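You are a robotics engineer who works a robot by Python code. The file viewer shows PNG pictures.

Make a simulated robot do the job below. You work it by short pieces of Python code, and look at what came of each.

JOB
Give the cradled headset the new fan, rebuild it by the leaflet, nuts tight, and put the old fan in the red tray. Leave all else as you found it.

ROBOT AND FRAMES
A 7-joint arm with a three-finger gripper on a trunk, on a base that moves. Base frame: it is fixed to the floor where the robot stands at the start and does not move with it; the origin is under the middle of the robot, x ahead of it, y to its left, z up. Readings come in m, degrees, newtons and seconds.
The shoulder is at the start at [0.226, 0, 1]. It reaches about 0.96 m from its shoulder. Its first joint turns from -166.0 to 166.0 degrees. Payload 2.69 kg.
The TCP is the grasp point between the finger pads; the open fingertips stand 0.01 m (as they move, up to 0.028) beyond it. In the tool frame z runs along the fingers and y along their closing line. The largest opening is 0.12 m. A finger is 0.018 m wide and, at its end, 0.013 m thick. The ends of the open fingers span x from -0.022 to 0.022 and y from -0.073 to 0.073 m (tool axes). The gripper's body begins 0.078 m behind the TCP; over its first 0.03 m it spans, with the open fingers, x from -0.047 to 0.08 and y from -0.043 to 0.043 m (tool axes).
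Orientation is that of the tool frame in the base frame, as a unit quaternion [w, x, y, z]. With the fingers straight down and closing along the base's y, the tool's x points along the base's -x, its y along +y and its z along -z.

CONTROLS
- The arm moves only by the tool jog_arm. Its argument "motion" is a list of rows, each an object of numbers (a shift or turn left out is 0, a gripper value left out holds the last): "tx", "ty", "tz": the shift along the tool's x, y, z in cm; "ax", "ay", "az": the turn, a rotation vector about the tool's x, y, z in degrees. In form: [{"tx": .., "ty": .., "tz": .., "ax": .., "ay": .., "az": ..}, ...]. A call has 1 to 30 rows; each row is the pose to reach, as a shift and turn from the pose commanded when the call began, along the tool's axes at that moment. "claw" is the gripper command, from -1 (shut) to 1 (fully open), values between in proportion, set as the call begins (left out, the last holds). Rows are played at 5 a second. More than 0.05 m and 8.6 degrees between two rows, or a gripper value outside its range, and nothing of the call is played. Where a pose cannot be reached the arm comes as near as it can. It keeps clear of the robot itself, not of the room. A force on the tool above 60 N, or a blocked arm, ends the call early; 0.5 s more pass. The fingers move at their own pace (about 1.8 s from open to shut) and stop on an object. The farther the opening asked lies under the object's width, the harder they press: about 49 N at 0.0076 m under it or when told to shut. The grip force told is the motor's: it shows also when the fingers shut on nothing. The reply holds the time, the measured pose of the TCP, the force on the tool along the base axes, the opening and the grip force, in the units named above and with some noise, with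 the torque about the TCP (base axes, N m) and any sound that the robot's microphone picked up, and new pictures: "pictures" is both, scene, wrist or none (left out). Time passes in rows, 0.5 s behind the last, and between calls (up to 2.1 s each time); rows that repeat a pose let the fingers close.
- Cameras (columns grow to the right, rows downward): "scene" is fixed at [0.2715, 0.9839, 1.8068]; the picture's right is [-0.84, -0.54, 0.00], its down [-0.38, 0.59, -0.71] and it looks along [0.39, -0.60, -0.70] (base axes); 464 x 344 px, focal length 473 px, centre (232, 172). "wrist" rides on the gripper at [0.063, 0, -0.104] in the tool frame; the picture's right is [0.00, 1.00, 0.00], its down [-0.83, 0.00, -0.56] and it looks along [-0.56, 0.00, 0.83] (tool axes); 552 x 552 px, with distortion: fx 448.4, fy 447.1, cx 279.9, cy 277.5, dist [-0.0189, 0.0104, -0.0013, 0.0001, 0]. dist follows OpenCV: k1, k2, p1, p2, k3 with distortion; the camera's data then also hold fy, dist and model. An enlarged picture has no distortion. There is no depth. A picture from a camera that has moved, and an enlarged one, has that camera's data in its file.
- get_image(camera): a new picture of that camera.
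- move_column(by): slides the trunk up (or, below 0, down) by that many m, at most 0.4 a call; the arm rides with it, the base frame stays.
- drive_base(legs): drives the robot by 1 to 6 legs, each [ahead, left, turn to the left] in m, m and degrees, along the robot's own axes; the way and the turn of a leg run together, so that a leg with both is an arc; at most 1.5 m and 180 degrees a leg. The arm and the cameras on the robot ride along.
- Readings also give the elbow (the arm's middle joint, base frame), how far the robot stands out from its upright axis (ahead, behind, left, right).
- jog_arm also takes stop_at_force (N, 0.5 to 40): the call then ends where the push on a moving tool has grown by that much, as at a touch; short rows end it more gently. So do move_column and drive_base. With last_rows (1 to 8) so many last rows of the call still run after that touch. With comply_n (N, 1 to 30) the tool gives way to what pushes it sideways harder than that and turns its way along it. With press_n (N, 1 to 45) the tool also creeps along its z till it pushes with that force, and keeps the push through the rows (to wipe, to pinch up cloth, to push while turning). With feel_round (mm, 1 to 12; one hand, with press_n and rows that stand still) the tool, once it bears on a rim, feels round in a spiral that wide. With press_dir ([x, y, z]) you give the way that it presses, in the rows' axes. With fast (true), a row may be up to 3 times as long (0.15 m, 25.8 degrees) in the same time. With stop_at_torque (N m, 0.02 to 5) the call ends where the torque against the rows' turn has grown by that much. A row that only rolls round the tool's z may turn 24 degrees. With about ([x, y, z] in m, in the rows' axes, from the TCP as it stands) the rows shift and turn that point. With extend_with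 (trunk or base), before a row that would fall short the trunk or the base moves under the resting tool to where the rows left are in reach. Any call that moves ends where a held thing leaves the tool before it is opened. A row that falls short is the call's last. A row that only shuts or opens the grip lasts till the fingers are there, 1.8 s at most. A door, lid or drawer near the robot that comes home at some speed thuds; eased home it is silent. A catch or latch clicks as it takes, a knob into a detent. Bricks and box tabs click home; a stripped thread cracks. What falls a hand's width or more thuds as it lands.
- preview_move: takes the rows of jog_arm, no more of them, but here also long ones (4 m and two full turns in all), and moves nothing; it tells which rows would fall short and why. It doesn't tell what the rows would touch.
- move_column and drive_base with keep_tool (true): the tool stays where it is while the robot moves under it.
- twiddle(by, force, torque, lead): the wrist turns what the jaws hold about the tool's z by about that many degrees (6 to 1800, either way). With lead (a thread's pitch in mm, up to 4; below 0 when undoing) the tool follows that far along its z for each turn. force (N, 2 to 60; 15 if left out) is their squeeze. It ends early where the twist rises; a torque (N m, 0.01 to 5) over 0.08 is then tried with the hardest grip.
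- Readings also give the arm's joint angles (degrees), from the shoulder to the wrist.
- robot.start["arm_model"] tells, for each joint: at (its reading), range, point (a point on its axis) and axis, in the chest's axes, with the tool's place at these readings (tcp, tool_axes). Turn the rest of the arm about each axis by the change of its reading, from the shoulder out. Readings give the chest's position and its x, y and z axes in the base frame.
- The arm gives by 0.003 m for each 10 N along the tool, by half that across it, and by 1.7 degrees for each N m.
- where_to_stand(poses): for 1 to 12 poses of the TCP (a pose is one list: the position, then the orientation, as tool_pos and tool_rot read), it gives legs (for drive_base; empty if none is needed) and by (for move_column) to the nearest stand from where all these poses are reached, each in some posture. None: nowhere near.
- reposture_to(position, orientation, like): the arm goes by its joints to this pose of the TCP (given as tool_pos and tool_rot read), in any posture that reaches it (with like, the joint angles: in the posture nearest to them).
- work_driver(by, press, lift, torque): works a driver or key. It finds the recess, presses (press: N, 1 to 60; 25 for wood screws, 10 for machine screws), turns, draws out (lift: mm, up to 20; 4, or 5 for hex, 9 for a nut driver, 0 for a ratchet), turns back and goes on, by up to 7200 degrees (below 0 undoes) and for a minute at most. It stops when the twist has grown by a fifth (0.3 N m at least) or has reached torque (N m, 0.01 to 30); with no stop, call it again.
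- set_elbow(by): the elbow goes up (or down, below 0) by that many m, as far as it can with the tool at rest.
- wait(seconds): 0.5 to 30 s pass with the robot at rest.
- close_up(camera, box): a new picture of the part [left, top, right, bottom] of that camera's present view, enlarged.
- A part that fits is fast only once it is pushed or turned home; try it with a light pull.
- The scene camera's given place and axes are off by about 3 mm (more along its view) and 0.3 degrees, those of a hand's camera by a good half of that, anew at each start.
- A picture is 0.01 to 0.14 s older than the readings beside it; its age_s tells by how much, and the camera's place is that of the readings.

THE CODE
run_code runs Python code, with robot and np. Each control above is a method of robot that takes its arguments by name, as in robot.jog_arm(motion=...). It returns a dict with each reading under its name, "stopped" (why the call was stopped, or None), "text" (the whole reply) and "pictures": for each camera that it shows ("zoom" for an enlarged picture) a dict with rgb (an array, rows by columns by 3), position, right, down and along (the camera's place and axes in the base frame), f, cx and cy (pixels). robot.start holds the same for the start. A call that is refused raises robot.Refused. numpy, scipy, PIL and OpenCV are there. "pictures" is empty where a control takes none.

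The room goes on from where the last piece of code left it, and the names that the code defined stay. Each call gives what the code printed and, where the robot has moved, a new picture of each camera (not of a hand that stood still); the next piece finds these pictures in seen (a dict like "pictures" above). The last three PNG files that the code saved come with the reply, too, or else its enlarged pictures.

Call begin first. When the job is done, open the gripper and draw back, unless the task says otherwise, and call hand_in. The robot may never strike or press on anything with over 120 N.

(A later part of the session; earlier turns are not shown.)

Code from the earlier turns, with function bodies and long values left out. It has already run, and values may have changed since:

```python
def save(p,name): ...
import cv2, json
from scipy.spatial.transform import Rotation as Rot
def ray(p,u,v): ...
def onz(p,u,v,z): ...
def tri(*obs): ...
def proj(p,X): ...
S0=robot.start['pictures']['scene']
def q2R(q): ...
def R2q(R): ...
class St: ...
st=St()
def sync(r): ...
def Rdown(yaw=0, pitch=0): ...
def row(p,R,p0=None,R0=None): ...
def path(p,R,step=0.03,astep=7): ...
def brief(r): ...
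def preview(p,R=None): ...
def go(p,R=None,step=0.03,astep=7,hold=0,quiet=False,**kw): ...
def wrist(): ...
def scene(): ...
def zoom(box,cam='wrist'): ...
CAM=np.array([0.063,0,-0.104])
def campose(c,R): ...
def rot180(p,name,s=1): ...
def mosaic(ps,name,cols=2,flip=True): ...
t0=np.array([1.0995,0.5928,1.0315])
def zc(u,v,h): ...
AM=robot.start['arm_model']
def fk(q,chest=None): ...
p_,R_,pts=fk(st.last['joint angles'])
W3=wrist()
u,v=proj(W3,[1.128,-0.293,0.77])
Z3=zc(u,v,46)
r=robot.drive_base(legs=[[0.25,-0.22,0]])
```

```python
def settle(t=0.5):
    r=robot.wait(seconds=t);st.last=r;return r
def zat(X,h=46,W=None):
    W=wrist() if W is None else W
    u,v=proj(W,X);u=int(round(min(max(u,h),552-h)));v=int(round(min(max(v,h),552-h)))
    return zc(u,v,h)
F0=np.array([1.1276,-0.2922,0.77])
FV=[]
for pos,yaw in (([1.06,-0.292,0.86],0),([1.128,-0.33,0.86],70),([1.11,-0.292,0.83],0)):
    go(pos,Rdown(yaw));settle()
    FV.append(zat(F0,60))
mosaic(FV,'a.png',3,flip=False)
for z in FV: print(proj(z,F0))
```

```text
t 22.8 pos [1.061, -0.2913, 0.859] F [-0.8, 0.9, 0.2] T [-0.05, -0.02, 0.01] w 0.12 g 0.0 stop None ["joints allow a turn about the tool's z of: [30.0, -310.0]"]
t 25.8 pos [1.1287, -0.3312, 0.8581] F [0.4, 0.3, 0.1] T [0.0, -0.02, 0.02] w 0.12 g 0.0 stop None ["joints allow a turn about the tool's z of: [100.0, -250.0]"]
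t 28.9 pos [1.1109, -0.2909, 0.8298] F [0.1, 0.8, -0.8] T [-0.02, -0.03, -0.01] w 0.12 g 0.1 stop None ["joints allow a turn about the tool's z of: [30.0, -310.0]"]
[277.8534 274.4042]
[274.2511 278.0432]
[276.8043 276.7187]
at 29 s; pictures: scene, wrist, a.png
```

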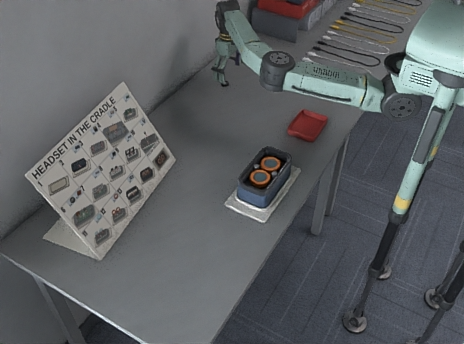

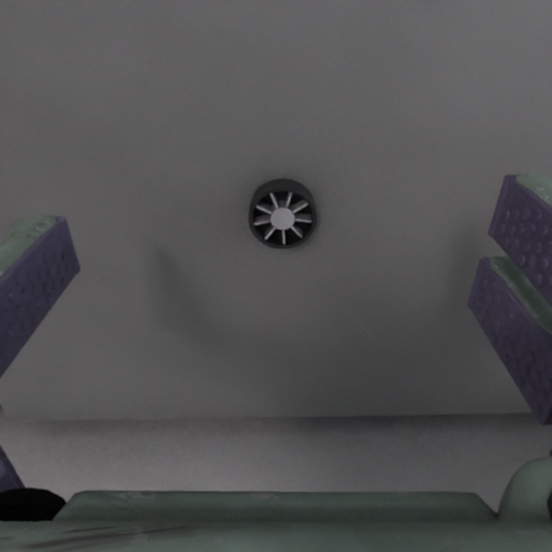

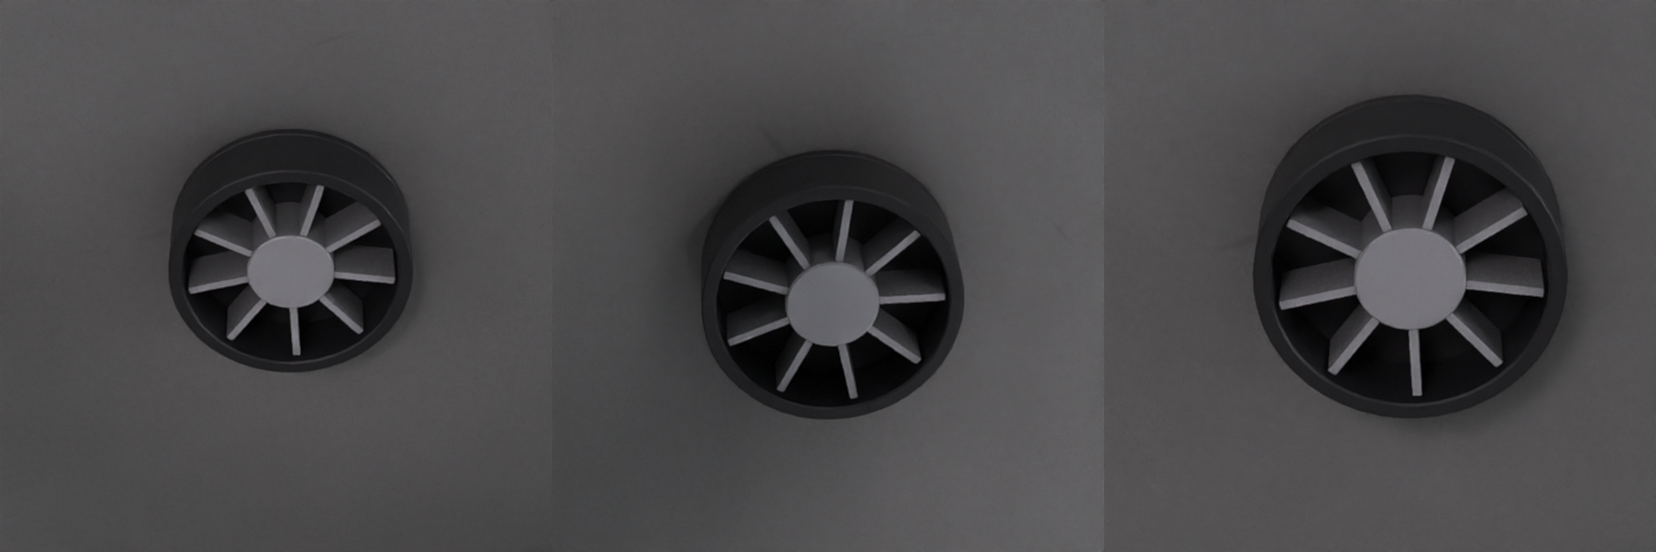

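```python
X,e=tri((FV[0],290.5,271.5),(FV[1],833-552,303.5),(FV[2],1410.5-1104,278.5));print(X,e)
FN=X
print('dia',np.linalg.norm(onz(FV[2],1253-1104,277,X[2])-onz(FV[2],1567-1104,277,X[2])))
a=onz(FV[2],306,133,X[2]);print(a)
for z in (0.758,0.76,0.762): print(z,onz(FV[2],305,95,z))
def claw(w): return float(np.clip(w/0.06-1,-1,1))
def grip(w,n=1,**kw):
    r=robot.jog_arm(motion=[dict(tx=0,claw=claw(w))]*n,**kw);st.last=r;return r
go([1.0,-0.2,0.82],Rdown(0))
try:
    r=grip(0.03);brief(r)
except Exception as ex: print(ex)
```

```text
[ 1.1274 -0.29    0.7706] [0.94, 0.62, 0.38]
dia 0.02743907347417601
[ 1.114  -0.2898  0.7706]
0.758 [ 1.1156 -0.2898  0.758 ]
0.76 [ 1.1148 -0.2898  0.76  ]
0.762 [ 1.114  -0.2898  0.762 ]
t 30.9 pos [0.9982, -0.2001, 0.8183] F [-0.6, -0.4, -0.4] T [-0.01, 0.02, 0.0] w 0.12 g 0.1 stop None ["joints allow a turn about the tool's z of: [30.0, -310.0]"]
a row must be an object with the names that the interface gives
at 31 s; pictures: scene, wrist
```

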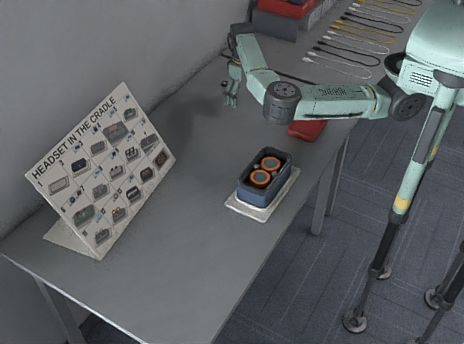

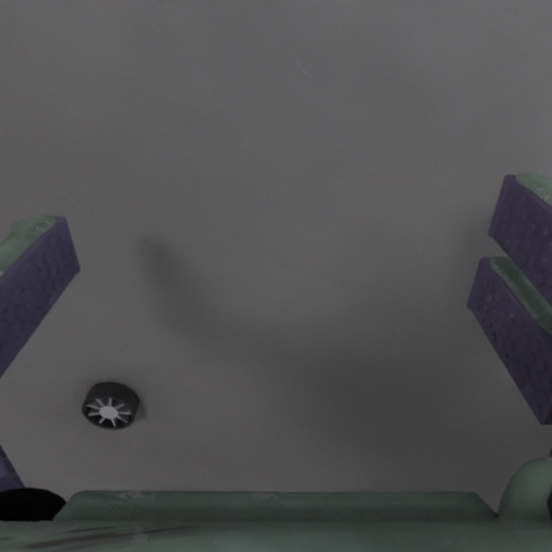

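```python
def grip(w,n=1,**kw):
    r=robot.jog_arm(motion=[dict(tx=0)]*n,claw=claw(w),**kw);st.last=r;return r
def touch(p,f=3,step=0.002,R=None,**kw):
    R=st.R if R is None else R
    P=path(p,R,step)
    while P:
        ch=P[:30];P=P[30:]
        r=robot.jog_arm(motion=[row(a,b) for a,b in ch],stop_at_force=f,**kw);st.last=r
        if r['stopped']:
            Rk=st.R;sync(r);st.R=Rk;brief(r);return r
        st.p,st.R=np.array(ch[-1][0]),ch[-1][1]
    brief(r);return r
r=grip(0.03);brief(r)
go([1.0,-0.2,0.797]);r=settle();brief(r)
r=touch([1.0,-0.2,0.775],3,0.001)
r=settle(1);brief(r)
```

```text
t 32.3 pos [0.9981, -0.1998, 0.8181] F [1.1, -0.6, -0.1] T [0.01, 0.01, -0.03] w 0.0297 g 0.5 stop None ['mean force: [0.2, 0.0, 0.04]', "joints allow a turn about the tool's z of: [30.0, -310.0]"]
t 32.9 pos [0.9988, -0.1992, 0.7966] F [-0.1, 0.3, 0.4] T [0.01, -0.02, 0.0] w 0.0297 g 0.2 stop None ["joints allow a turn about the tool's z of: [30.0, -310.0]"]
t 33.4 pos [0.9989, -0.1991, 0.7969] F [-0.5, -0.3, 0.7] T [-0.02, -0.01, 0.03] w 0.0297 g 0.0 stop None ['mean force: [-0.5, -0.26, -0.16]']
t 35.9 pos [1.0003, -0.1989, 0.7885] F [-0.1, 0.3, 0.4] T [-0.03, -0.02, 0.01] w 0.0297 g 0.0 stop stopped in row 10: the force on the tool changed by as much as was asked; the commanded pose now lies on the row's line, as far along as the tool got ["joints allow a turn about the tool's z of: [30.0, -310.0]", "stopped in row 10: the force on the tool changed by as much as was asked; the commanded pose now lies on the row's line, as far along as the tool got"]
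t 36.9 pos [0.9997, -0.1983, 0.7874] F [0.4, -0.1, 0.3] T [0.01, 0.03, 0.03] w 0.0297 g 0.2 stop None ['mean force: [0.02, -0.19, 0.06]']
at 37 s; pictures: scene, wrist
```

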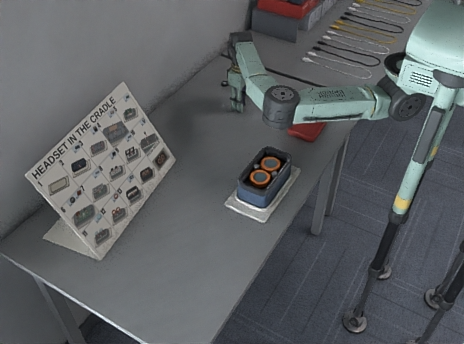

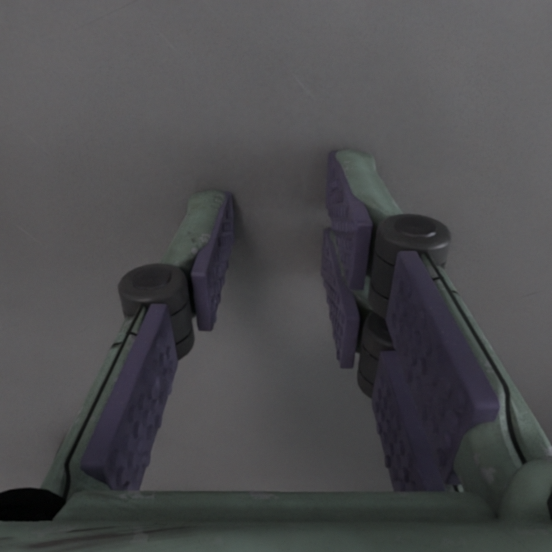

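```python
def meanF(r):
    return np.array(r.get('mean force',r['contact_force']))
def stepdown(dz=0.0007,fmax=3,n=12,verbose=True):
    for i in range(n):
        p=st.p-np.array([0,0,dz])
        r=robot.jog_arm(motion=[row(p,st.R)]*4);st.p=p;st.last=r
        F=meanF(r)
        if verbose: print('  cmd %.4f'%p[2],r['tool_pos'],F)
        if F[2]>fmax: break
    return r
stepdown()
for w,z0 in ((0.016,0.7905),(0.06,0.788),(0.08,0.785),(0.105,0.779)):
    go([1.0,-0.2,0.80],Rdown(0),quiet=True);grip(w);print('w',w,st.last['width'])
    touch([1.0,-0.2,0.765],3,0.001)
    stepdown()
go([1.0,-0.2,0.82],Rdown(0))
```

```text
cmd 0.7878 [0.9998, -0.1983, 0.7873] [0.19 0.28 2.24]
  cmd 0.7871 [0.9998, -0.1983, 0.7873] [0.19 0.11 2.54]
  cmd 0.7864 [0.9998, -0.1983, 0.7873] [ 0.11 -0.07  4.8 ]
w 0.016 0.0156
t 44.5 pos [1.0003, -0.1996, 0.7887] F [-0.5, 0.1, 0.3] T [0.03, 0.02, -0.03] w 0.0156 g 0.1 stop stopped in row 16: the force on the tool changed by as much as was asked; the commanded pose now lies on the row's line, as far along as the tool got ["joints allow a turn about the tool's z of: [30.0, -310.0]", "stopped in row 16: the force on the tool changed by as much as was asked; the commanded pose now lies on the row's line, as far along as the tool got"]
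  cmd 0.7880 [1.0003, -0.1996, 0.7887] [0.08 0.33 2.73]
  cmd 0.7873 [1.0002, -0.1996, 0.7887] [0.13 0.12 2.25]
  cmd 0.7866 [1.0002, -0.1996, 0.7887] [ 0.14 -0.07  5.08]
w 0.06 0.0595
t 52.4 pos [0.9987, -0.2009, 0.7868] F [-0.7, -0.4, -1.3] T [-0.01, -0.01, 0.01] w 0.0599 g 0.0 stop stopped in row 15: the force on the tool changed by as much as was asked; the commanded pose now lies on the row's line, as far along as the tool got ["joints allow a turn about the tool's z of: [30.0, -310.0]", "stopped in row 15: the force on the tool changed by as much as was asked; the commanded pose now lies on the row's line, as far along as the tool got"]
  cmd 0.7861 [0.9987, -0.2009, 0.7868] [-0.24  0.2   2.59]
  cmd 0.7854 [0.9987, -0.2009, 0.7868] [ 0.24 -0.08  2.43]
  cmd 0.7847 [0.9987, -0.2009, 0.7868] [0.43 0.41 4.39]
w 0.08 0.0802
t 61.0 pos [1.0001, -0.2005, 0.7842] F [0.1, 0.2, 0.0] T [-0.02, 0.02, 0.01] w 0.0802 g 0.0 stop stopped in row 20: the force on the tool changed by as much as was asked; the commanded pose now lies on the row's line, as far along as the tool got ["joints allow a turn about the tool's z of: [30.0, -310.0]", "stopped in row 20: the force on the tool changed by as much as was asked; the commanded pose now lies on the row's line, as far along as the tool got"]
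  cmd 0.7835 [1.0001, -0.2005, 0.7842] [0.34 0.1  2.13]
  cmd 0.7828 [1.0001, -0.2005, 0.7842] [-0.04  0.33  2.41]
  cmd 0.7821 [1.0001, -0.2005, 0.7842] [-0.17  0.01  4.26]
w 0.105 0.1047
t 70.9 pos [0.999, -0.1993, 0.7762] F [0.5, -0.1, 0.1] T [-0.03, -0.01, 0.0] w 0.1047 g 0.3 stop stopped in row 27: the force on the tool changed by as much as was asked; the commanded pose now lies on the row's line, as far along as the tool got ["joints allow a turn about the tool's z of: [30.0, -310.0]", "stopped in row 27: the force on the tool changed by as much as was asked; the commanded pose now lies on the row's line, as far along as the tool got"]
  cmd 0.7755 [0.999, -0.1994, 0.7762] [ 0.16 -0.27  2.31]
  cmd 0.7748 [0.999, -0.1994, 0.7762] [ 0.46 -0.21  2.81]
  cmd 0.7741 [0.999, -0.1994, 0.7761] [ 0.21 -0.06  4.19]
t 74.3 pos [1.0017, -0.2012, 0.8205] F [-0.6, 0.7, -0.1] T [0.0, 0.01, 0.02] w 0.1049 g 0.1 stop None ["joints allow a turn about the tool's z of: [30.0, -310.0]"]
at 74 s; pictures: scene, wrist
```

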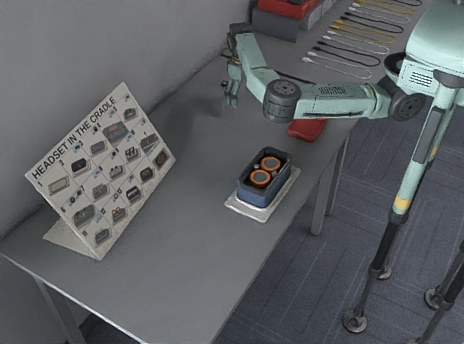

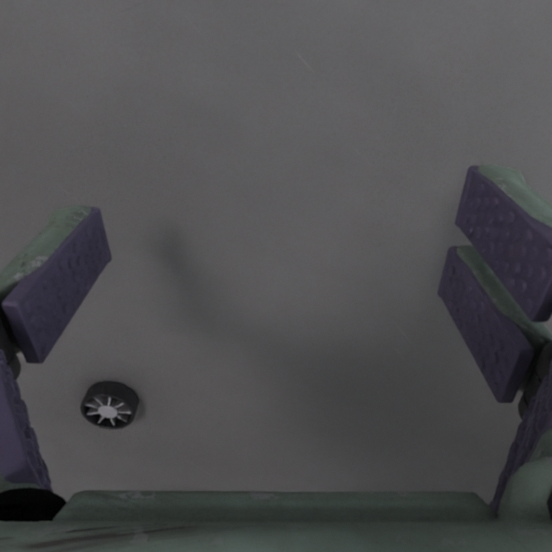

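```python
EXT=lambda w: float(np.interp(w,[0,0.016,0.03,0.045,0.06,0.08,0.105,0.12],[0.0275,0.028,0.028,0.0278,0.0268,0.0238,0.0162,0.010]))
def hub(Z):
    g=cv2.GaussianBlur(Z['rgb'].astype(np.float32).mean(2),(0,0),1.5)
    k=cv2.getStructuringElement(cv2.MORPH_ELLIPSE,(25,25))
    u,v=proj(Z,FN);c=g[int(v)-10:int(v)+10,int(u)-10:int(u)+10].mean()
    m=(g>c*0.85).astype(np.uint8);m=cv2.morphologyEx(m,cv2.MORPH_OPEN,k)
    n,l,s,ce=cv2.connectedComponentsWithStats(m)
    return ce[l[int(v),int(u)]]
base=np.array([1.11,-0.29,0.83])
rng=np.random.default_rng(0)
for i in range(8):
    d=rng.normal(size=3);d[2]=abs(d[2]);d=d/np.linalg.norm(d)*(0.03 if i<5 else 0.003)
    go(base+d,Rdown(0),quiet=True);r0=go(base,Rdown(0),quiet=True);r=settle(1)
    Z=zoom([220,158,340,278]);h=hub(Z)
    print(np.array(r0['tool_pos'])-base,np.array(r['tool_pos'])-base,r['tool_rot'],h,onz(Z,*h,0.7706),r['chest position'])
```

```text
[ 0.0016 -0.0004  0.0001] [ 0.0016 -0.0004  0.0003] [0.0, 0.0, 1.0, 0.0] [269.0797 259.1877] [ 1.1263 -0.2908  0.7706] [0.3735, -0.2233, 0.9998]
[0.0015 0.0001 0.0011] [0.0016 0.     0.0015] [0.0, 0.0, 1.0, 0.0] [262.19   254.4392] [ 1.1275 -0.2911  0.7706] [0.3735, -0.2233, 0.9998]
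[ 0.0029  0.0001 -0.001 ] [ 0.0029 -0.0001 -0.0008] [0.0, 0.0, 1.0, 0.0] [267.8732 257.6388] [ 1.1273 -0.2908  0.7706] [0.3735, -0.2233, 0.9998]
[ 0.0019  0.0005 -0.0006] [ 0.0018  0.0009 -0.0005] [0.0, -0.001, 1.0, -0.001] [257.5253 262.3814] [ 1.1268 -0.2918  0.7706] [0.3735, -0.2233, 0.9998]
[0.0016 0.0009 0.0006] [0.0016 0.001  0.0001] [0.0, -0.001, 1.0, 0.0] [260.8955 269.7137] [ 1.1282 -0.2901  0.7706] [0.3736, -0.2233, 0.9998]
[ 0.0014 -0.0012  0.0005] [ 0.0012 -0.0013  0.0006] [0.0, -0.001, 1.0, 0.0] [266.5937 257.5981] [ 1.1262 -0.2906  0.7706] [0.3735, -0.2233, 0.9998]
[ 0.0005  0.0003 -0.0001] [0.0006 0.0006 0.    ] [0.0, -0.001, 1.0, 0.0] [264.2896 256.6759] [ 1.1262 -0.2906  0.7706] [0.3735, -0.2233, 0.9998]
[0.002  0.0004 0.0001] [0.002  0.0005 0.0003] [0.0, -0.001, 1.0, 0.0] [262.9939 254.7322] [ 1.1262 -0.2906  0.7706] [0.3735, -0.2233, 0.9998]
at 94 s; pictures: scene, wrist, 142_zoom.png, 146_zoom.png, 150_zoom.png
```

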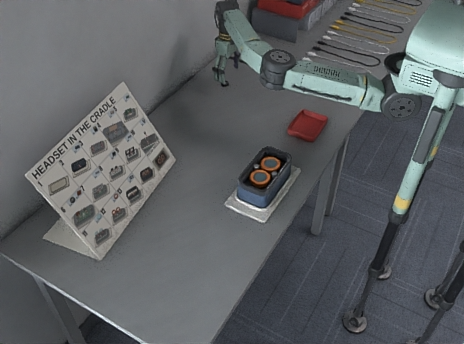

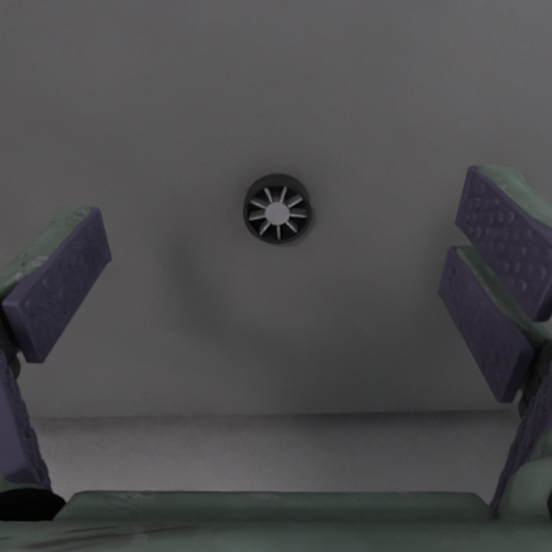

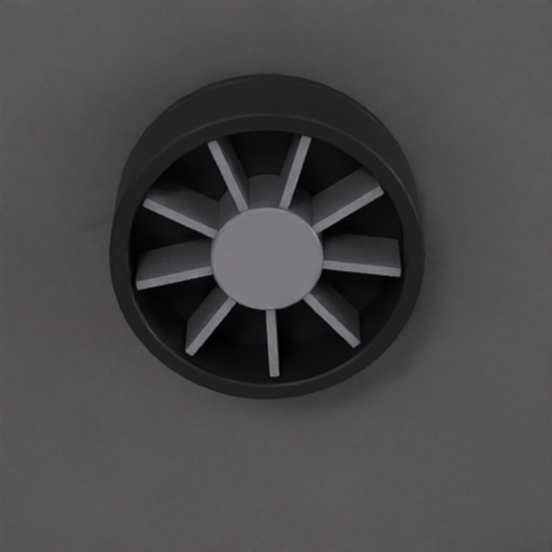

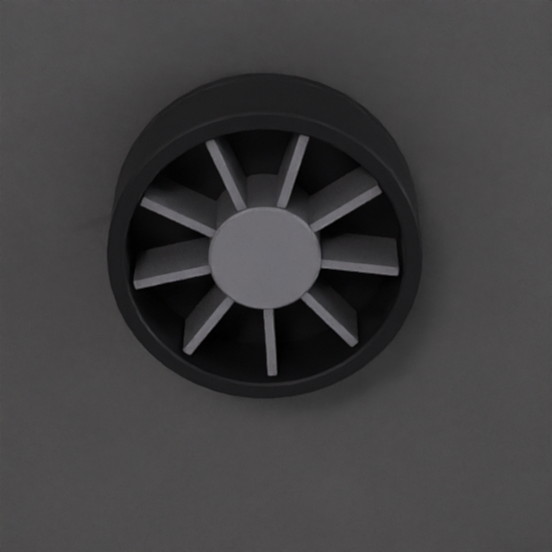

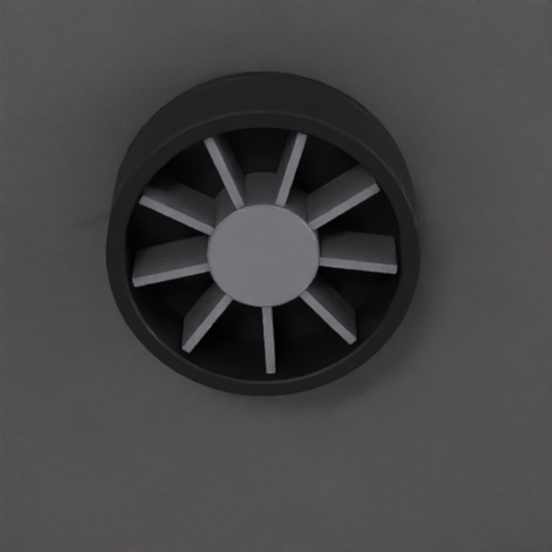

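```python
def fine(p,tol=0.0002,n=4,axes=(1,1,1),verbose=False):
    p=np.array(p,float);m=np.array(axes,float)
    r=settle()
    for i in range(n):
        err=(p-np.array(r['tool_pos']))*m
        if verbose: print('  err',err*1000)
        if np.abs(err).max()<=tol: break
        r=robot.jog_arm(motion=[row(st.p+err,st.R)]*3);st.p=st.p+err;st.last=r
    st.p=st.p+m*(np.array(r['tool_pos'])-st.p)
    return r
grip(0.042)
go([1.1268,-0.2908,0.805],Rdown(0));fine([1.1268,-0.2908,0.805],verbose=True)
Z=zat(FN,60);h=hub(Z);X=onz(Z,*h,0.7706);print(X)
go([X[0],X[1],0.7905],step=0.005);r=fine([X[0],X[1],0.7905],verbose=True);brief(r)
Z=zat(FN,80);h=hub(Z);X=onz(Z,*h,0.7706);print(X);save(Z,'a.png')
```

```text
t 95.8 pos [1.129, -0.2905, 0.8036] F [0.5, -0.3, -0.3] T [0.04, 0.0, -0.01] w 0.0415 g 0.1 stop None ["joints allow a turn about the tool's z of: [20.0, -320.0]"]
  err [-1.9 -0.2  1.1]
  err [ 1.4  0.3 -1.4]
  err [-0.2  0.1 -0.6]
  err [-1.4  0.4  0.3]
[ 1.1273 -0.2898  0.7706]
t 100.1 pos [1.128, -0.2881, 0.7904] F [-0.1, 0.2, 0.7] T [-0.02, 0.03, -0.01] w 0.0415 g 0.1 stop None ["joints allow a turn about the tool's z of: [20.0, -320.0]"]
  err [-0.5466 -1.6075  0.1   ]
  err [ 1.9534 -0.1075  0.7   ]
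  err [-0.2466  0.1925 -1.5   ]
  err [-0.0466  0.9925  1.3   ]
t 103.3 pos [1.1279, -0.2887, 0.791] F [0.3, -0.5, 1.0] T [0.01, -0.02, 0.0] w 0.0415 g 0.0 stop None ['mean force: [-0.27, 0.0, 0.13]', "joints allow a turn about the tool's z of: [20.0, -320.0]"]
[ 1.1272 -0.2907  0.7706]
at 103 s; pictures: scene, wrist, a.png
```

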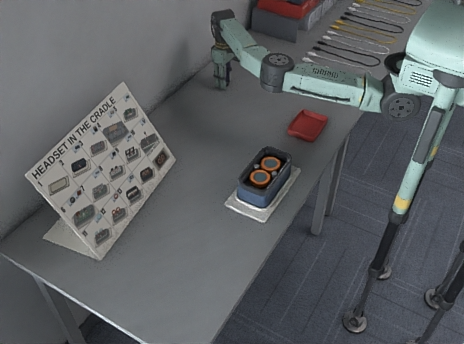

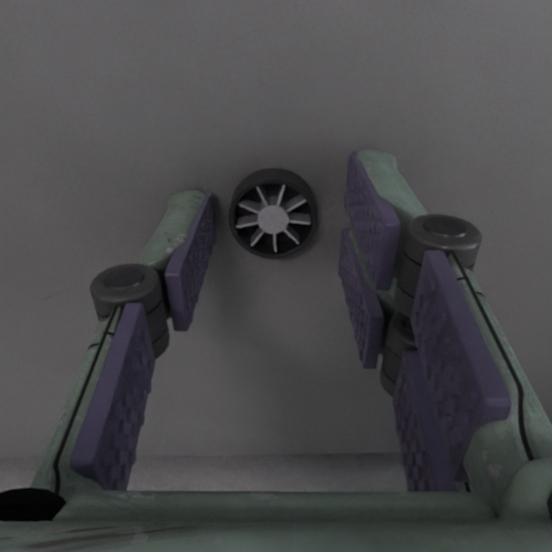

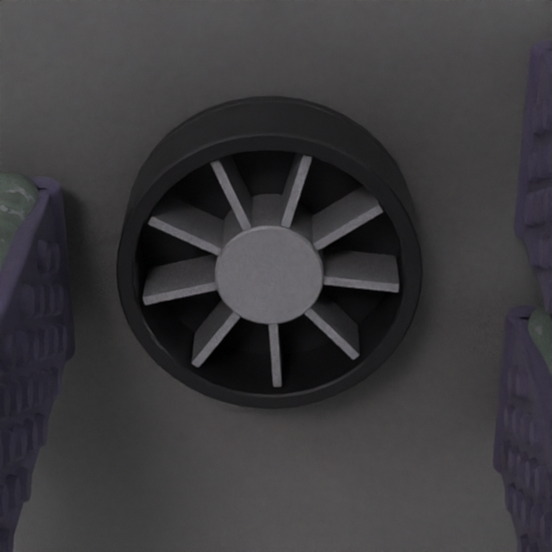

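```python
def camtool(p):
    # tool pose implied by the stated camera pose
    C=np.array([p['right'],p['down'],p['along']]).T
    return p['position'],C
go(st.p+[0,0,0.02],quiet=True)
b=st.p.copy();Zr=None
for dy in (0,0.0003,0.0006,0.001,0.002,0.004,0.002,0.001,0.0006,0.0003,0,0,0.01,0):
    r=go(b+[0,dy,0],hold=2,quiet=True)
    Z=robot.close_up(camera='wrist',box=[200,130,350,280])['pictures']['zoom'];h=hub(Z)
    if Zr is None: Zr=Z;X0=onz(Z,*h,0.7706);t0=np.array(r['tool_pos'])
    true=X0-onz(Zr,*h,0.7706)
    print('cmd %.1f'%(dy*1000),'true',(true*1000).round(2)[:2],'tool',((np.array(r['tool_pos'])-t0)*1000).round(1),'cam',((Z['position']-Zr['position'])*1000).round(1),Z['along'],Z['right'])
save(Z,'a.png')
```

```text
cmd 0.0 true [0. 0.] tool [0. 0. 0.] cam [0. 0. 0.] [ 0.5562  0.0032 -0.831 ] [-0.0065  1.     -0.0004]
cmd 0.3 true [ 0.01 -0.  ] tool [0. 0. 0.] cam [0. 0. 0.] [ 0.5563  0.0032 -0.8309] [-0.0064  1.     -0.0004]
cmd 0.6 true [-0.51  0.76] tool [-0.9 -0.4  1.5] cam [-0.3  1.1  1.7] [ 0.5559  0.0037 -0.8313] [-0.0076  1.     -0.0006]
cmd 1.0 true [-0.5   0.84] tool [-0.9 -0.3  1.5] cam [-0.3  1.2  1.7] [ 0.5557  0.0038 -0.8313] [-0.0078  1.     -0.0005]
cmd 2.0 true [-0.18  2.23] tool [-0.2  2.9  1.6] cam [-0.5  1.9  0.3] [ 0.5553  0.0025 -0.8316] [-0.0065  1.     -0.0013]
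cmd 4.0 true [-0.22  3.9 ] tool [0.2 3.6 1.3] cam [0.1 3.9 1.9] [ 0.5567  0.0031 -0.8307] [-0.0067  1.     -0.0008]
cmd 2.0 true [-0.71  1.9 ] tool [-1.1  1.  -0.1] cam [-0.1  0.7 -0.6] [ 0.5556  0.0027 -0.8315] [-0.0069  1.     -0.0012]
cmd 1.0 true [-0.15  1.12] tool [0.3 0.5 0.1] cam [-0.8  0.5  0.7] [ 0.5552  0.0042 -0.8317] [-0.0062  1.      0.0009]
cmd 0.6 true [-0.18  1.04] tool [0.3 0.4 0.1] cam [-0.8  0.4  0.7] [ 0.5553  0.0041 -0.8316] [-0.006   1.      0.0009]
cmd 0.3 true [-0.16  1.04] tool [0.3 0.4 0.1] cam [-0.8  0.4  0.7] [ 0.5553  0.0041 -0.8316] [-0.006   1.      0.0009]
cmd 0.0 true [-0.48 -0.36] tool [ 0.  -0.1 -0.3] cam [-1.5 -1.   0.2] [ 0.5557  0.0039 -0.8314] [-0.0056  1.      0.0009]
cmd 0.0 true [-0.46 -0.32] tool [ 0.   0.  -0.3] cam [-1.5 -1.   0.3] [ 0.5557  0.0039 -0.8314] [-0.0056  1.      0.0009]
cmd 10.0 true [-0.19  9.2 ] tool [-1.1  9.1  1.1] cam [-1.5  9.1 -0.4] [ 0.5568  0.0031 -0.8307] [-0.0058  1.     -0.0003]
cmd 0.0 true [-0.15 -0.07] tool [ 0.4  0.5 -1.1] cam [-0.4 -0.5  1.5] [ 0.5552  0.0051 -0.8317] [-0.007   1.      0.0015]
at 114 s; pictures: scene, wrist, a.png
```

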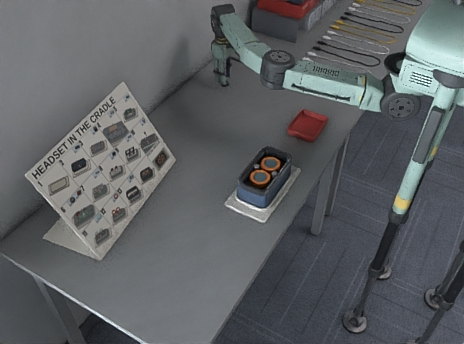

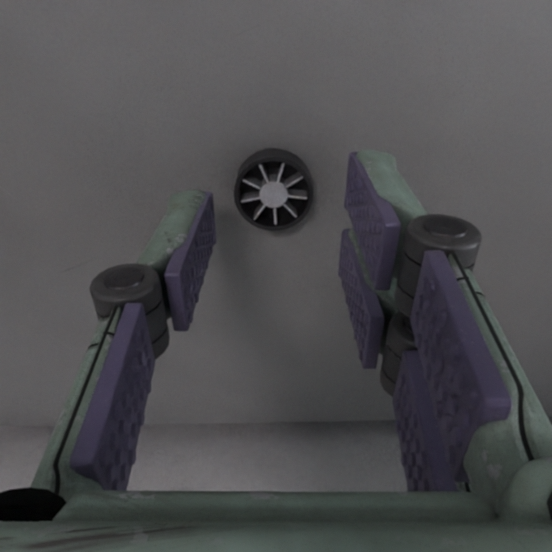

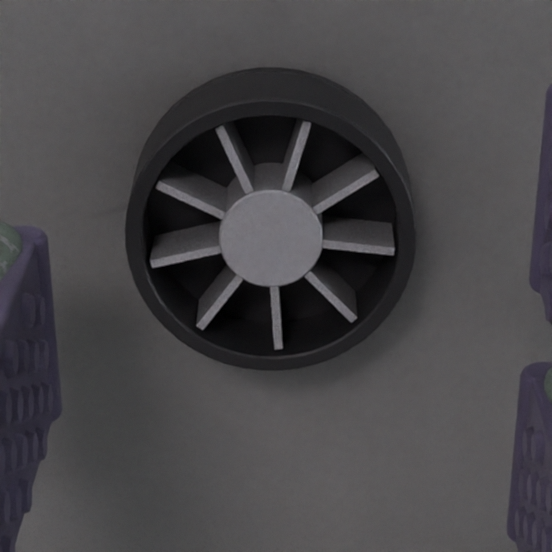

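```python
st.res=[]
def note_res(r):
    dp=np.array(r['tool_pos'])-st.p
    dr=Rot.from_matrix(q2R(r['tool_rot'])@st.R.T).as_rotvec()
    st.res.append(np.r_[dp,dr])
def recal(n=8,amp=0.0015,use_old=False,axis=(0,0,1)):
    # tiny moves up/down re-draw the reading noise; the mean gives the offset of my tracked command
    if not use_old: st.res=[]
    b=st.p.copy();a=np.array(axis,float)
    for i in range(n):
        p=b+a*amp*((i+1)%2)
        r=robot.jog_arm(motion=[row(p,st.R)]*2);st.p=p;note_res(r);st.last=r
    m=np.mean(st.res,0);s=np.std(st.res,0)
    st.p=st.p+m[:3];st.R=Rot.from_rotvec(m[3:]).as_matrix()@st.R;st.res=[]
    print('recal mm',(m[:3]*1000).round(2),'deg',np.degrees(m[3:]).round(2),'sd',(s[:3]*1000).round(2))
def touch(p,f=3,step=0.002,R=None,quiet=False,**kw):
    R=st.R if R is None else R
    p0=st.p.copy();d=np.array(p)-p0;d=d/np.linalg.norm(d)
    P=path(p,R,step)
    while P:
        ch=P[:30];P=P[30:]
        r=robot.jog_arm(motion=[row(a,b) for a,b in ch],stop_at_force=f,**kw);st.last=r
        if r['stopped']:
            st.p=p0+d*((np.array(r['tool_pos'])-p0)@d)
            if not quiet: brief(r)
            return r
        st.p,st.R=np.array(ch[-1][0]),ch[-1][1]
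    if not quiet: brief(r)
    return r
def brief(r):
    extra=[l for l in r['text'].split('\n') if not l.startswith(('time','tool_','contact_force','wrist_torque','width','grip_force','joint angles','elbow','trunk travel','robot x','stands out','chest','joints allow','stopped in row'))]
    print('t',r['time'],'cmd',st.p,'pos',r['tool_pos'],'F',r['contact_force'],'T',r['wrist_torque'],'w',r['width'],'g',r['grip_force'],'stop',(r['stopped'] or '')[:70],extra)
recal(16)
go([1.127,-0.2905,0.7905],Rdown(0),step=0.005)
Zb=zoom([200,140,360,300]);print(hub(Zb))
r=grip(0.024,3);brief(r)
Za=zoom([200,140,360,300]);print(hub(Za))
mosaic([Zb,Za],'a.png',flip=False)
```

```text
recal mm [0.13 0.   0.29] deg [-0.   -0.    0.11] sd [0.61 0.63 0.82]
t 123.5 cmd [ 1.127  -0.2905  0.7905] pos [1.1278, -0.2915, 0.7916] F [0.7, 1.1, 0.5] T [-0.03, 0.01, 0.02] w 0.0415 g 0.0 stop  []
[269.7792 287.2919]
t 124.4 cmd [ 1.127  -0.2905  0.7905] pos [1.1279, -0.2916, 0.7914] F [0.3, 0.8, 0.2] T [-0.01, 0.01, 0.0] w 0.0274 g 14.0 stop  ['mean force: [-0.09, -0.18, -0.14]']
[275.7891 286.5278]
at 124 s; pictures: scene, wrist, a.png
```

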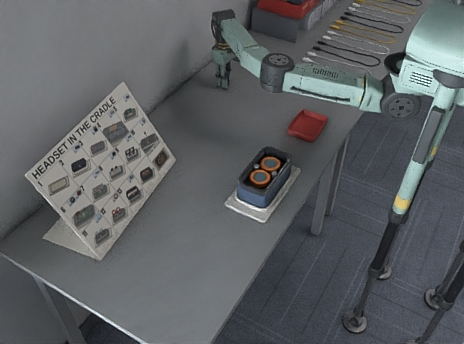

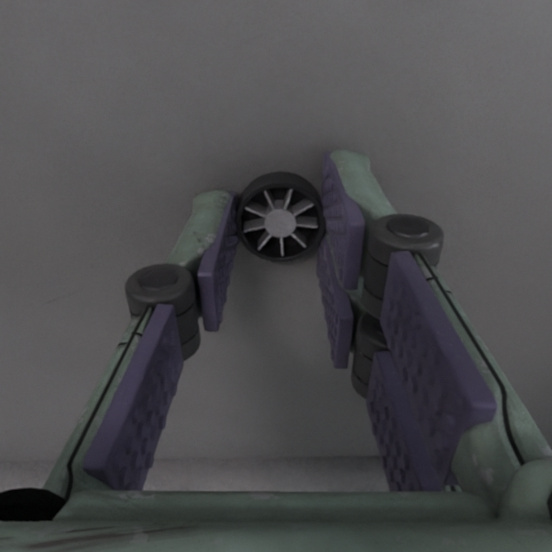

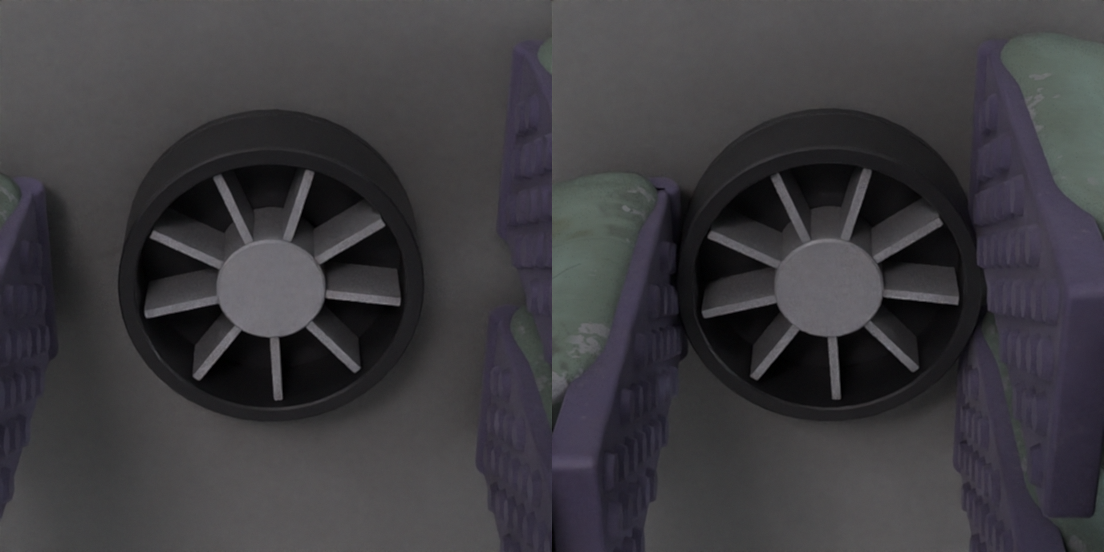

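```python
go(st.p+[0,0,0.03],step=0.01)
go([1.03,-0.28,0.97],Rdown(0))
Zh=zoom([200,140,360,300])
r=robot.drive_base(legs=[[-0.168,0.245,0]]);sync(r);print(r['text'])
recal(12)
save(Zh,'a.png')
```

```text
t 125.6 cmd [ 1.127  -0.2905  0.8205] pos [1.1284, -0.2918, 0.8217] F [-0.5, 0.5, 0.1] T [-0.01, 0.01, 0.02] w 0.0274 g 13.9 stop  []
t 127.3 cmd [ 1.03 -0.28  0.97] pos [1.0283, -0.2792, 0.9706] F [0.6, -0.5, -0.2] T [0.01, -0.01, 0.01] w 0.0274 g 14.4 stop  []
time: 129.8
tool_pos: [0.8609, -0.0397, 0.9706]
tool_rot: [0.0, 0.0, 1.0, -0.001]
contact_force: [-0.4, 0.5, -0.4]
wrist_torque: [0.03, 0.02, 0.0]
width: 0.0274
grip_force: 13.3
joint angles: [-37.0, 108.0, 79.6, 80.7, 73.5, 102.6, 132.6]
elbow: [0.599, 0.1916, 1.119]
trunk travel left (down, up): [-0.577, 0.037]
robot x, y, heading: [0.0816, 0.0175, -0.0]
stands out: [0.832, 0.306, 0.306, 0.306]
chest position: [0.2075, 0.017, 0.9996]
chest axes: [[1.0, -0.001, -0.0002], [0.001, 1.0, 0.0002], [0.0002, -0.0002, 1.0]]
recal mm [ 0.2   0.03 -0.03] deg [0. 0. 0.] sd [0.49 0.48 0.49]
at 136 s; pictures: scene, wrist, a.png
```

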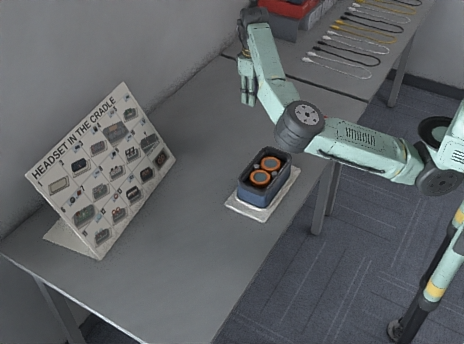

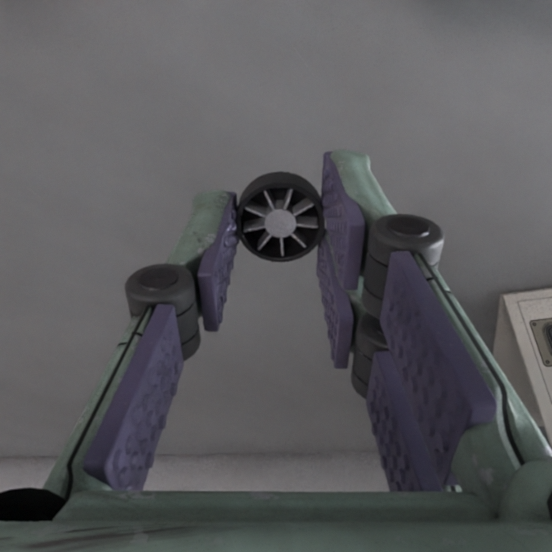

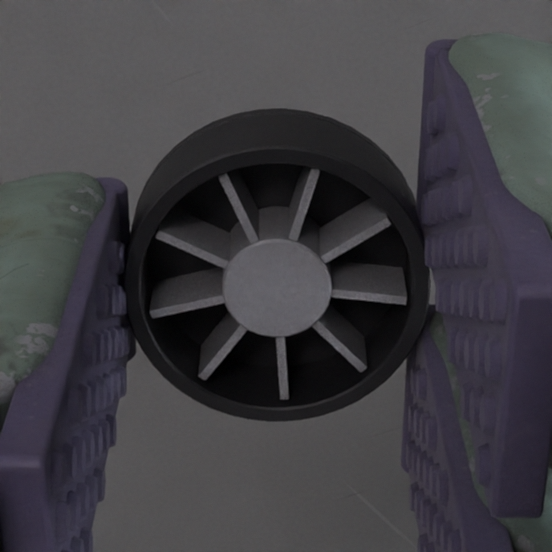

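```python
go([0.86,-0.19,0.85],Rdown(0))
go([0.86,-0.19,0.795],step=0.015)
r=touch([0.86,-0.19,0.786],2.5,0.0007)
r=settle();brief(r)
r=grip(0.045,2);brief(r)
Zb=zoom([200,140,360,300]);print(hub(Zb) if False else '')
go([0.86,-0.19,0.87],step=0.015)
save(Zb,'a.png')
```

```text
t 137.8 cmd [ 0.86 -0.19  0.85] pos [0.8611, -0.1889, 0.8489] F [-0.1, -0.3, 0.6] T [-0.02, -0.03, 0.0] w 0.0274 g 14.5 stop  []
t 139.0 cmd [ 0.86  -0.19   0.795] pos [0.861, -0.1898, 0.7951] F [0.8, 0.8, 0.5] T [0.02, -0.03, 0.03] w 0.0274 g 14.2 stop  []
t 141.4 cmd [ 0.86   -0.19    0.7905] pos [0.8611, -0.189, 0.7905] F [0.4, 0.1, 0.3] T [0.0, 0.0, -0.02] w 0.0274 g 13.9 stop stopped in row 10: the force on the tool changed by as much as was ask []
t 141.9 cmd [ 0.86   -0.19    0.7905] pos [0.8611, -0.189, 0.7905] F [0.1, 0.2, 0.3] T [0.01, 0.0, -0.01] w 0.0274 g 13.9 stop  ['mean force: [-0.06, 0.25, -0.05]']
t 142.9 cmd [ 0.86   -0.19    0.7905] pos [0.8615, -0.1895, 0.7906] F [0.0, 0.3, -0.2] T [-0.02, -0.03, 0.02] w 0.0452 g 0.1 stop  ['mean force: [-0.15, -0.21, 0.02]']

t 144.5 cmd [ 0.86 -0.19  0.87] pos [0.859, -0.1911, 0.8692] F [0.1, 0.6, 0.9] T [-0.01, 0.0, 0.03] w 0.0452 g 0.0 stop  []
at 145 s; pictures: scene, wrist, a.png
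```

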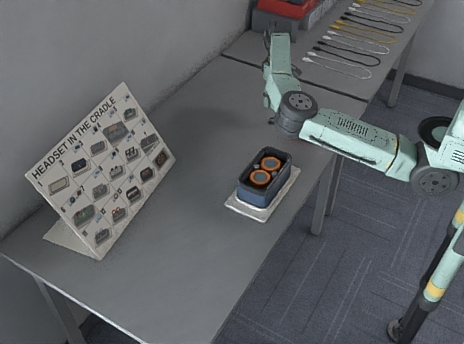

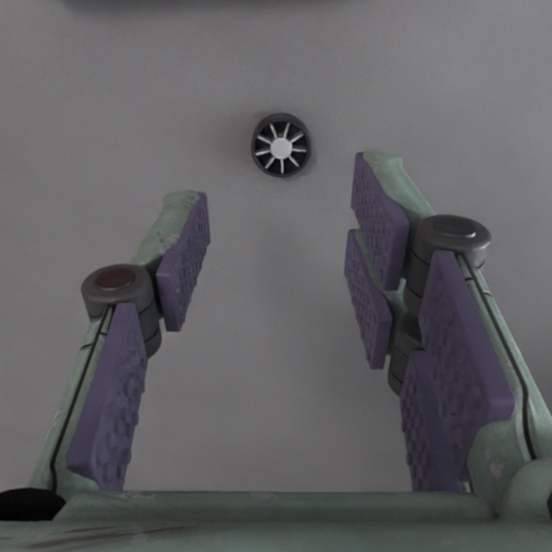

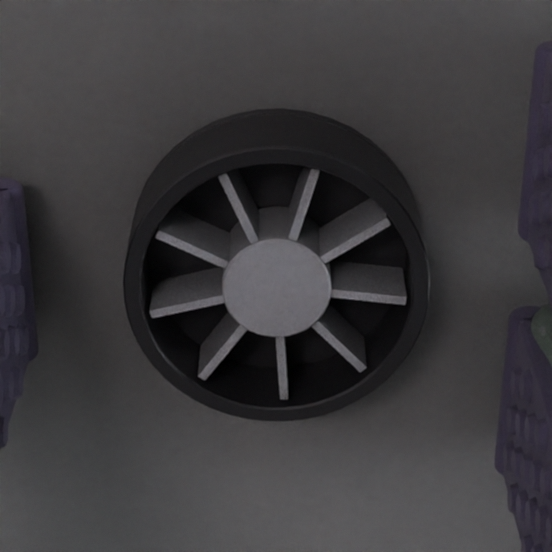

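```python
FN=np.array([0.86,-0.19,0.7702])
grip(0.12)
# nominal mount from the stated cameras
CR=np.array([[0,1,0],[-0.8314,0,-0.5556],[-0.5556,0,0.8314]]).T.astype(float)
u_,_,v_=np.linalg.svd(CR);CR=u_@v_
CAMP=CAM.copy()
def recam(p):
    q=dict(p);C=p['tR']@CR
    q['position']=p['tp']+p['tR']@CAMP;q['right'],q['down'],q['along']=C.T
    return q
def tag(p):
    p=dict(p);p['tp']=st.p.copy();p['tR']=st.R.copy();p['stated']=(p['position'],p['right'],p['down'],p['along']);return recam(p)
def wrist(): return tag(robot.get_image(camera='wrist')['pictures']['wrist'])
def zoom(box,cam='wrist'):
    p=robot.close_up(camera=cam,box=[int(b) for b in box])['pictures']['zoom']
    return tag(p) if cam=='wrist' else p
def hub(Z,X=None):
    X=FN if X is None else X
    g=cv2.GaussianBlur(Z['rgb'].astype(np.float32).mean(2),(0,0),1.2)
    sc=Z['f']/np.linalg.norm(X-Z['position'])/1000
    kk=int(sc*4)|1
    k=cv2.getStructuringElement(cv2.MORPH_ELLIPSE,(kk,kk))
    u,v=proj(Z,X);c=np.median(g[int(v)-8:int(v)+8,int(u)-8:int(u)+8])
    m=(g>c*0.8).astype(np.uint8);m=cv2.morphologyEx(m,cv2.MORPH_OPEN,k)
    n,l,s,ce=cv2.connectedComponentsWithStats(m)
    return ce[l[int(v),int(u)]]
CAL=[];st.res=[]
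rng=np.random.default_rng(1)
for yaw in (0,45,90,135,180,225,270):
    for (ox,oy,z) in ((0,0,0.815),(0.03,0.02,0.85),(0.09,-0.04,0.90),(0.0,0.03,0.89)):
        R=Rdown(yaw)
        p=np.array([FN[0],FN[1],z])+R[:,0]*ox+R[:,1]*oy*(1 if yaw%90==0 else -1)
        r=go(p,R,quiet=True,hold=1);note_res(r)
        Z=zat(FN,46);h=hub(Z);CAL.append((Z,h,yaw))
        print(yaw,z,((onz(Z,*h,FN[2])-FN)*1000).round(2),(st.res[-1][:3]*1000).round(1),np.degrees(st.res[-1][3:]).round(2))
print(np.mean(st.res,0)*1000,r['joint angles'])
mosaic([c[0] for c in CAL[::5]],'a.png',3,False)
```

```text
0 0.815 [0.92 0.21 0.  ] [ 0.  -0.2 -0.4] [-0.11  0.    0.  ]
0 0.85 [0.45 0.54 0.  ] [ 0.2 -1.4 -0.3] [-0.11  0.    0.  ]
0 0.9 [-1.35 -0.51  0.  ] [ 0.9 -1.1  0.5] [-0.   -0.11  0.  ]
0 0.89 [ 1.51 -0.96  0.  ] [ 1.1  0.4 -0.8] [-0.11  0.23 -0.  ]
45 0.815 [0.88 1.53 0.  ] [ 0.3 -1.2 -1. ] [ 0.15 -0.06 -0.08]
45 0.85 [0.43 1.13 0.  ] [ 2.  -0.7 -0.9] [ 0.21  0.09 -0.08]
45 0.9 [-0.64  0.14  0.  ] [ 0.5 -0.6 -0.7] [ 0.19 -0.17 -0.08]
45 0.89 [2.17 0.62 0.  ] [-1.7 -0.2  0. ] [ 0.06  0.15 -0.08]
90 0.815 [-0.71  1.46  0.  ] [ 0.8 -0.6  0.5] [ 0.   -0.32  0.32]
90 0.85 [-0.61  0.7   0.  ] [0.7 0.4 0. ] [ 0.08 -0.57  0.16]
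90 0.9 [1.67 0.99 0.  ] [-0.7 -0.4 -0.3] [ 0. -0.  0.]
90 0.89 [-0.87  1.8   0.  ] [ 0.  -0.1 -0.9] [-0.   -0.32  0.08]
135 0.815 [-0.96  1.49  0.  ] [ 0.9 -0.7 -0.6] [0.04 0.11 0.33]
135 0.85 [-0.61  2.53  0.  ] [ 0.9 -1.  -0.8] [0.19 0.17 0.23]
135 0.9 [0.51 0.43 0.  ] [ 0.2 -1.  -0.8] [0.3  0.12 0.23]
135 0.89 [-1.03  3.    0.  ] [ 0.3 -1.5 -0.2] [ 0.   -0.    0.18]
180 0.815 [-1.68  0.31  0.  ] [ 0.1  0.4 -0.4] [ 0.11 -0.    0.11]
180 0.85 [-1.31  0.46  0.  ] [ 0.  -0.1 -1.8] [ 0.23  0.23 -0.23]
180 0.9 [-0.16  1.97  0.  ] [-0.6 -1.7 -0.7] [ 0.11  0.11 -0.23]
180 0.89 [-2.11  0.32  0.  ] [ 0.1  0.1 -0.4] [ 0.11 -0.   -0.11]
225 0.815 [-1.26  0.01  0.  ] [ 0.4 -0.4 -1.8] [0.27 0.24 0.28]
225 0.85 [-1.89 -0.52  0.  ] [ 0.5  0.4 -1.5] [ 0.04 -0.11  0.18]
225 0.9 [-0.78 -0.3   0.  ] [ 0.3  0.8 -0.4] [0.21 0.09 0.03]
225 0.89 [-2.03 -0.96  0.  ] [ 0.5  1.3 -0.2] [ 0.19 -0.17  0.03]
270 0.815 [-1.16 -0.22  0.  ] [ 0.5  0.2 -0.5] [ 0.49 -0.16  0.16]
270 0.85 [-0.72 -0.42  0.  ] [ 0.4 -0.4 -0.3] [ 0.49 -0.16  0.16]
270 0.9 [-0.68  0.97  0.  ] [-0.8  0.4 -0.6] [0.16 0.16 0.  ]
270 0.89 [ 1.06 -0.32  0.  ] [-1.1 -1.5 -0.8] [0.32 0.32 0.  ]
[ 0.242  -0.3721 -0.575   2.2724 -0.0863  1.0048] [-15.6, 107.4, 95.4, 69.2, 71.7, 91.6, -143.1]
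at 183 s; pictures: scene, wrist, a.png
```

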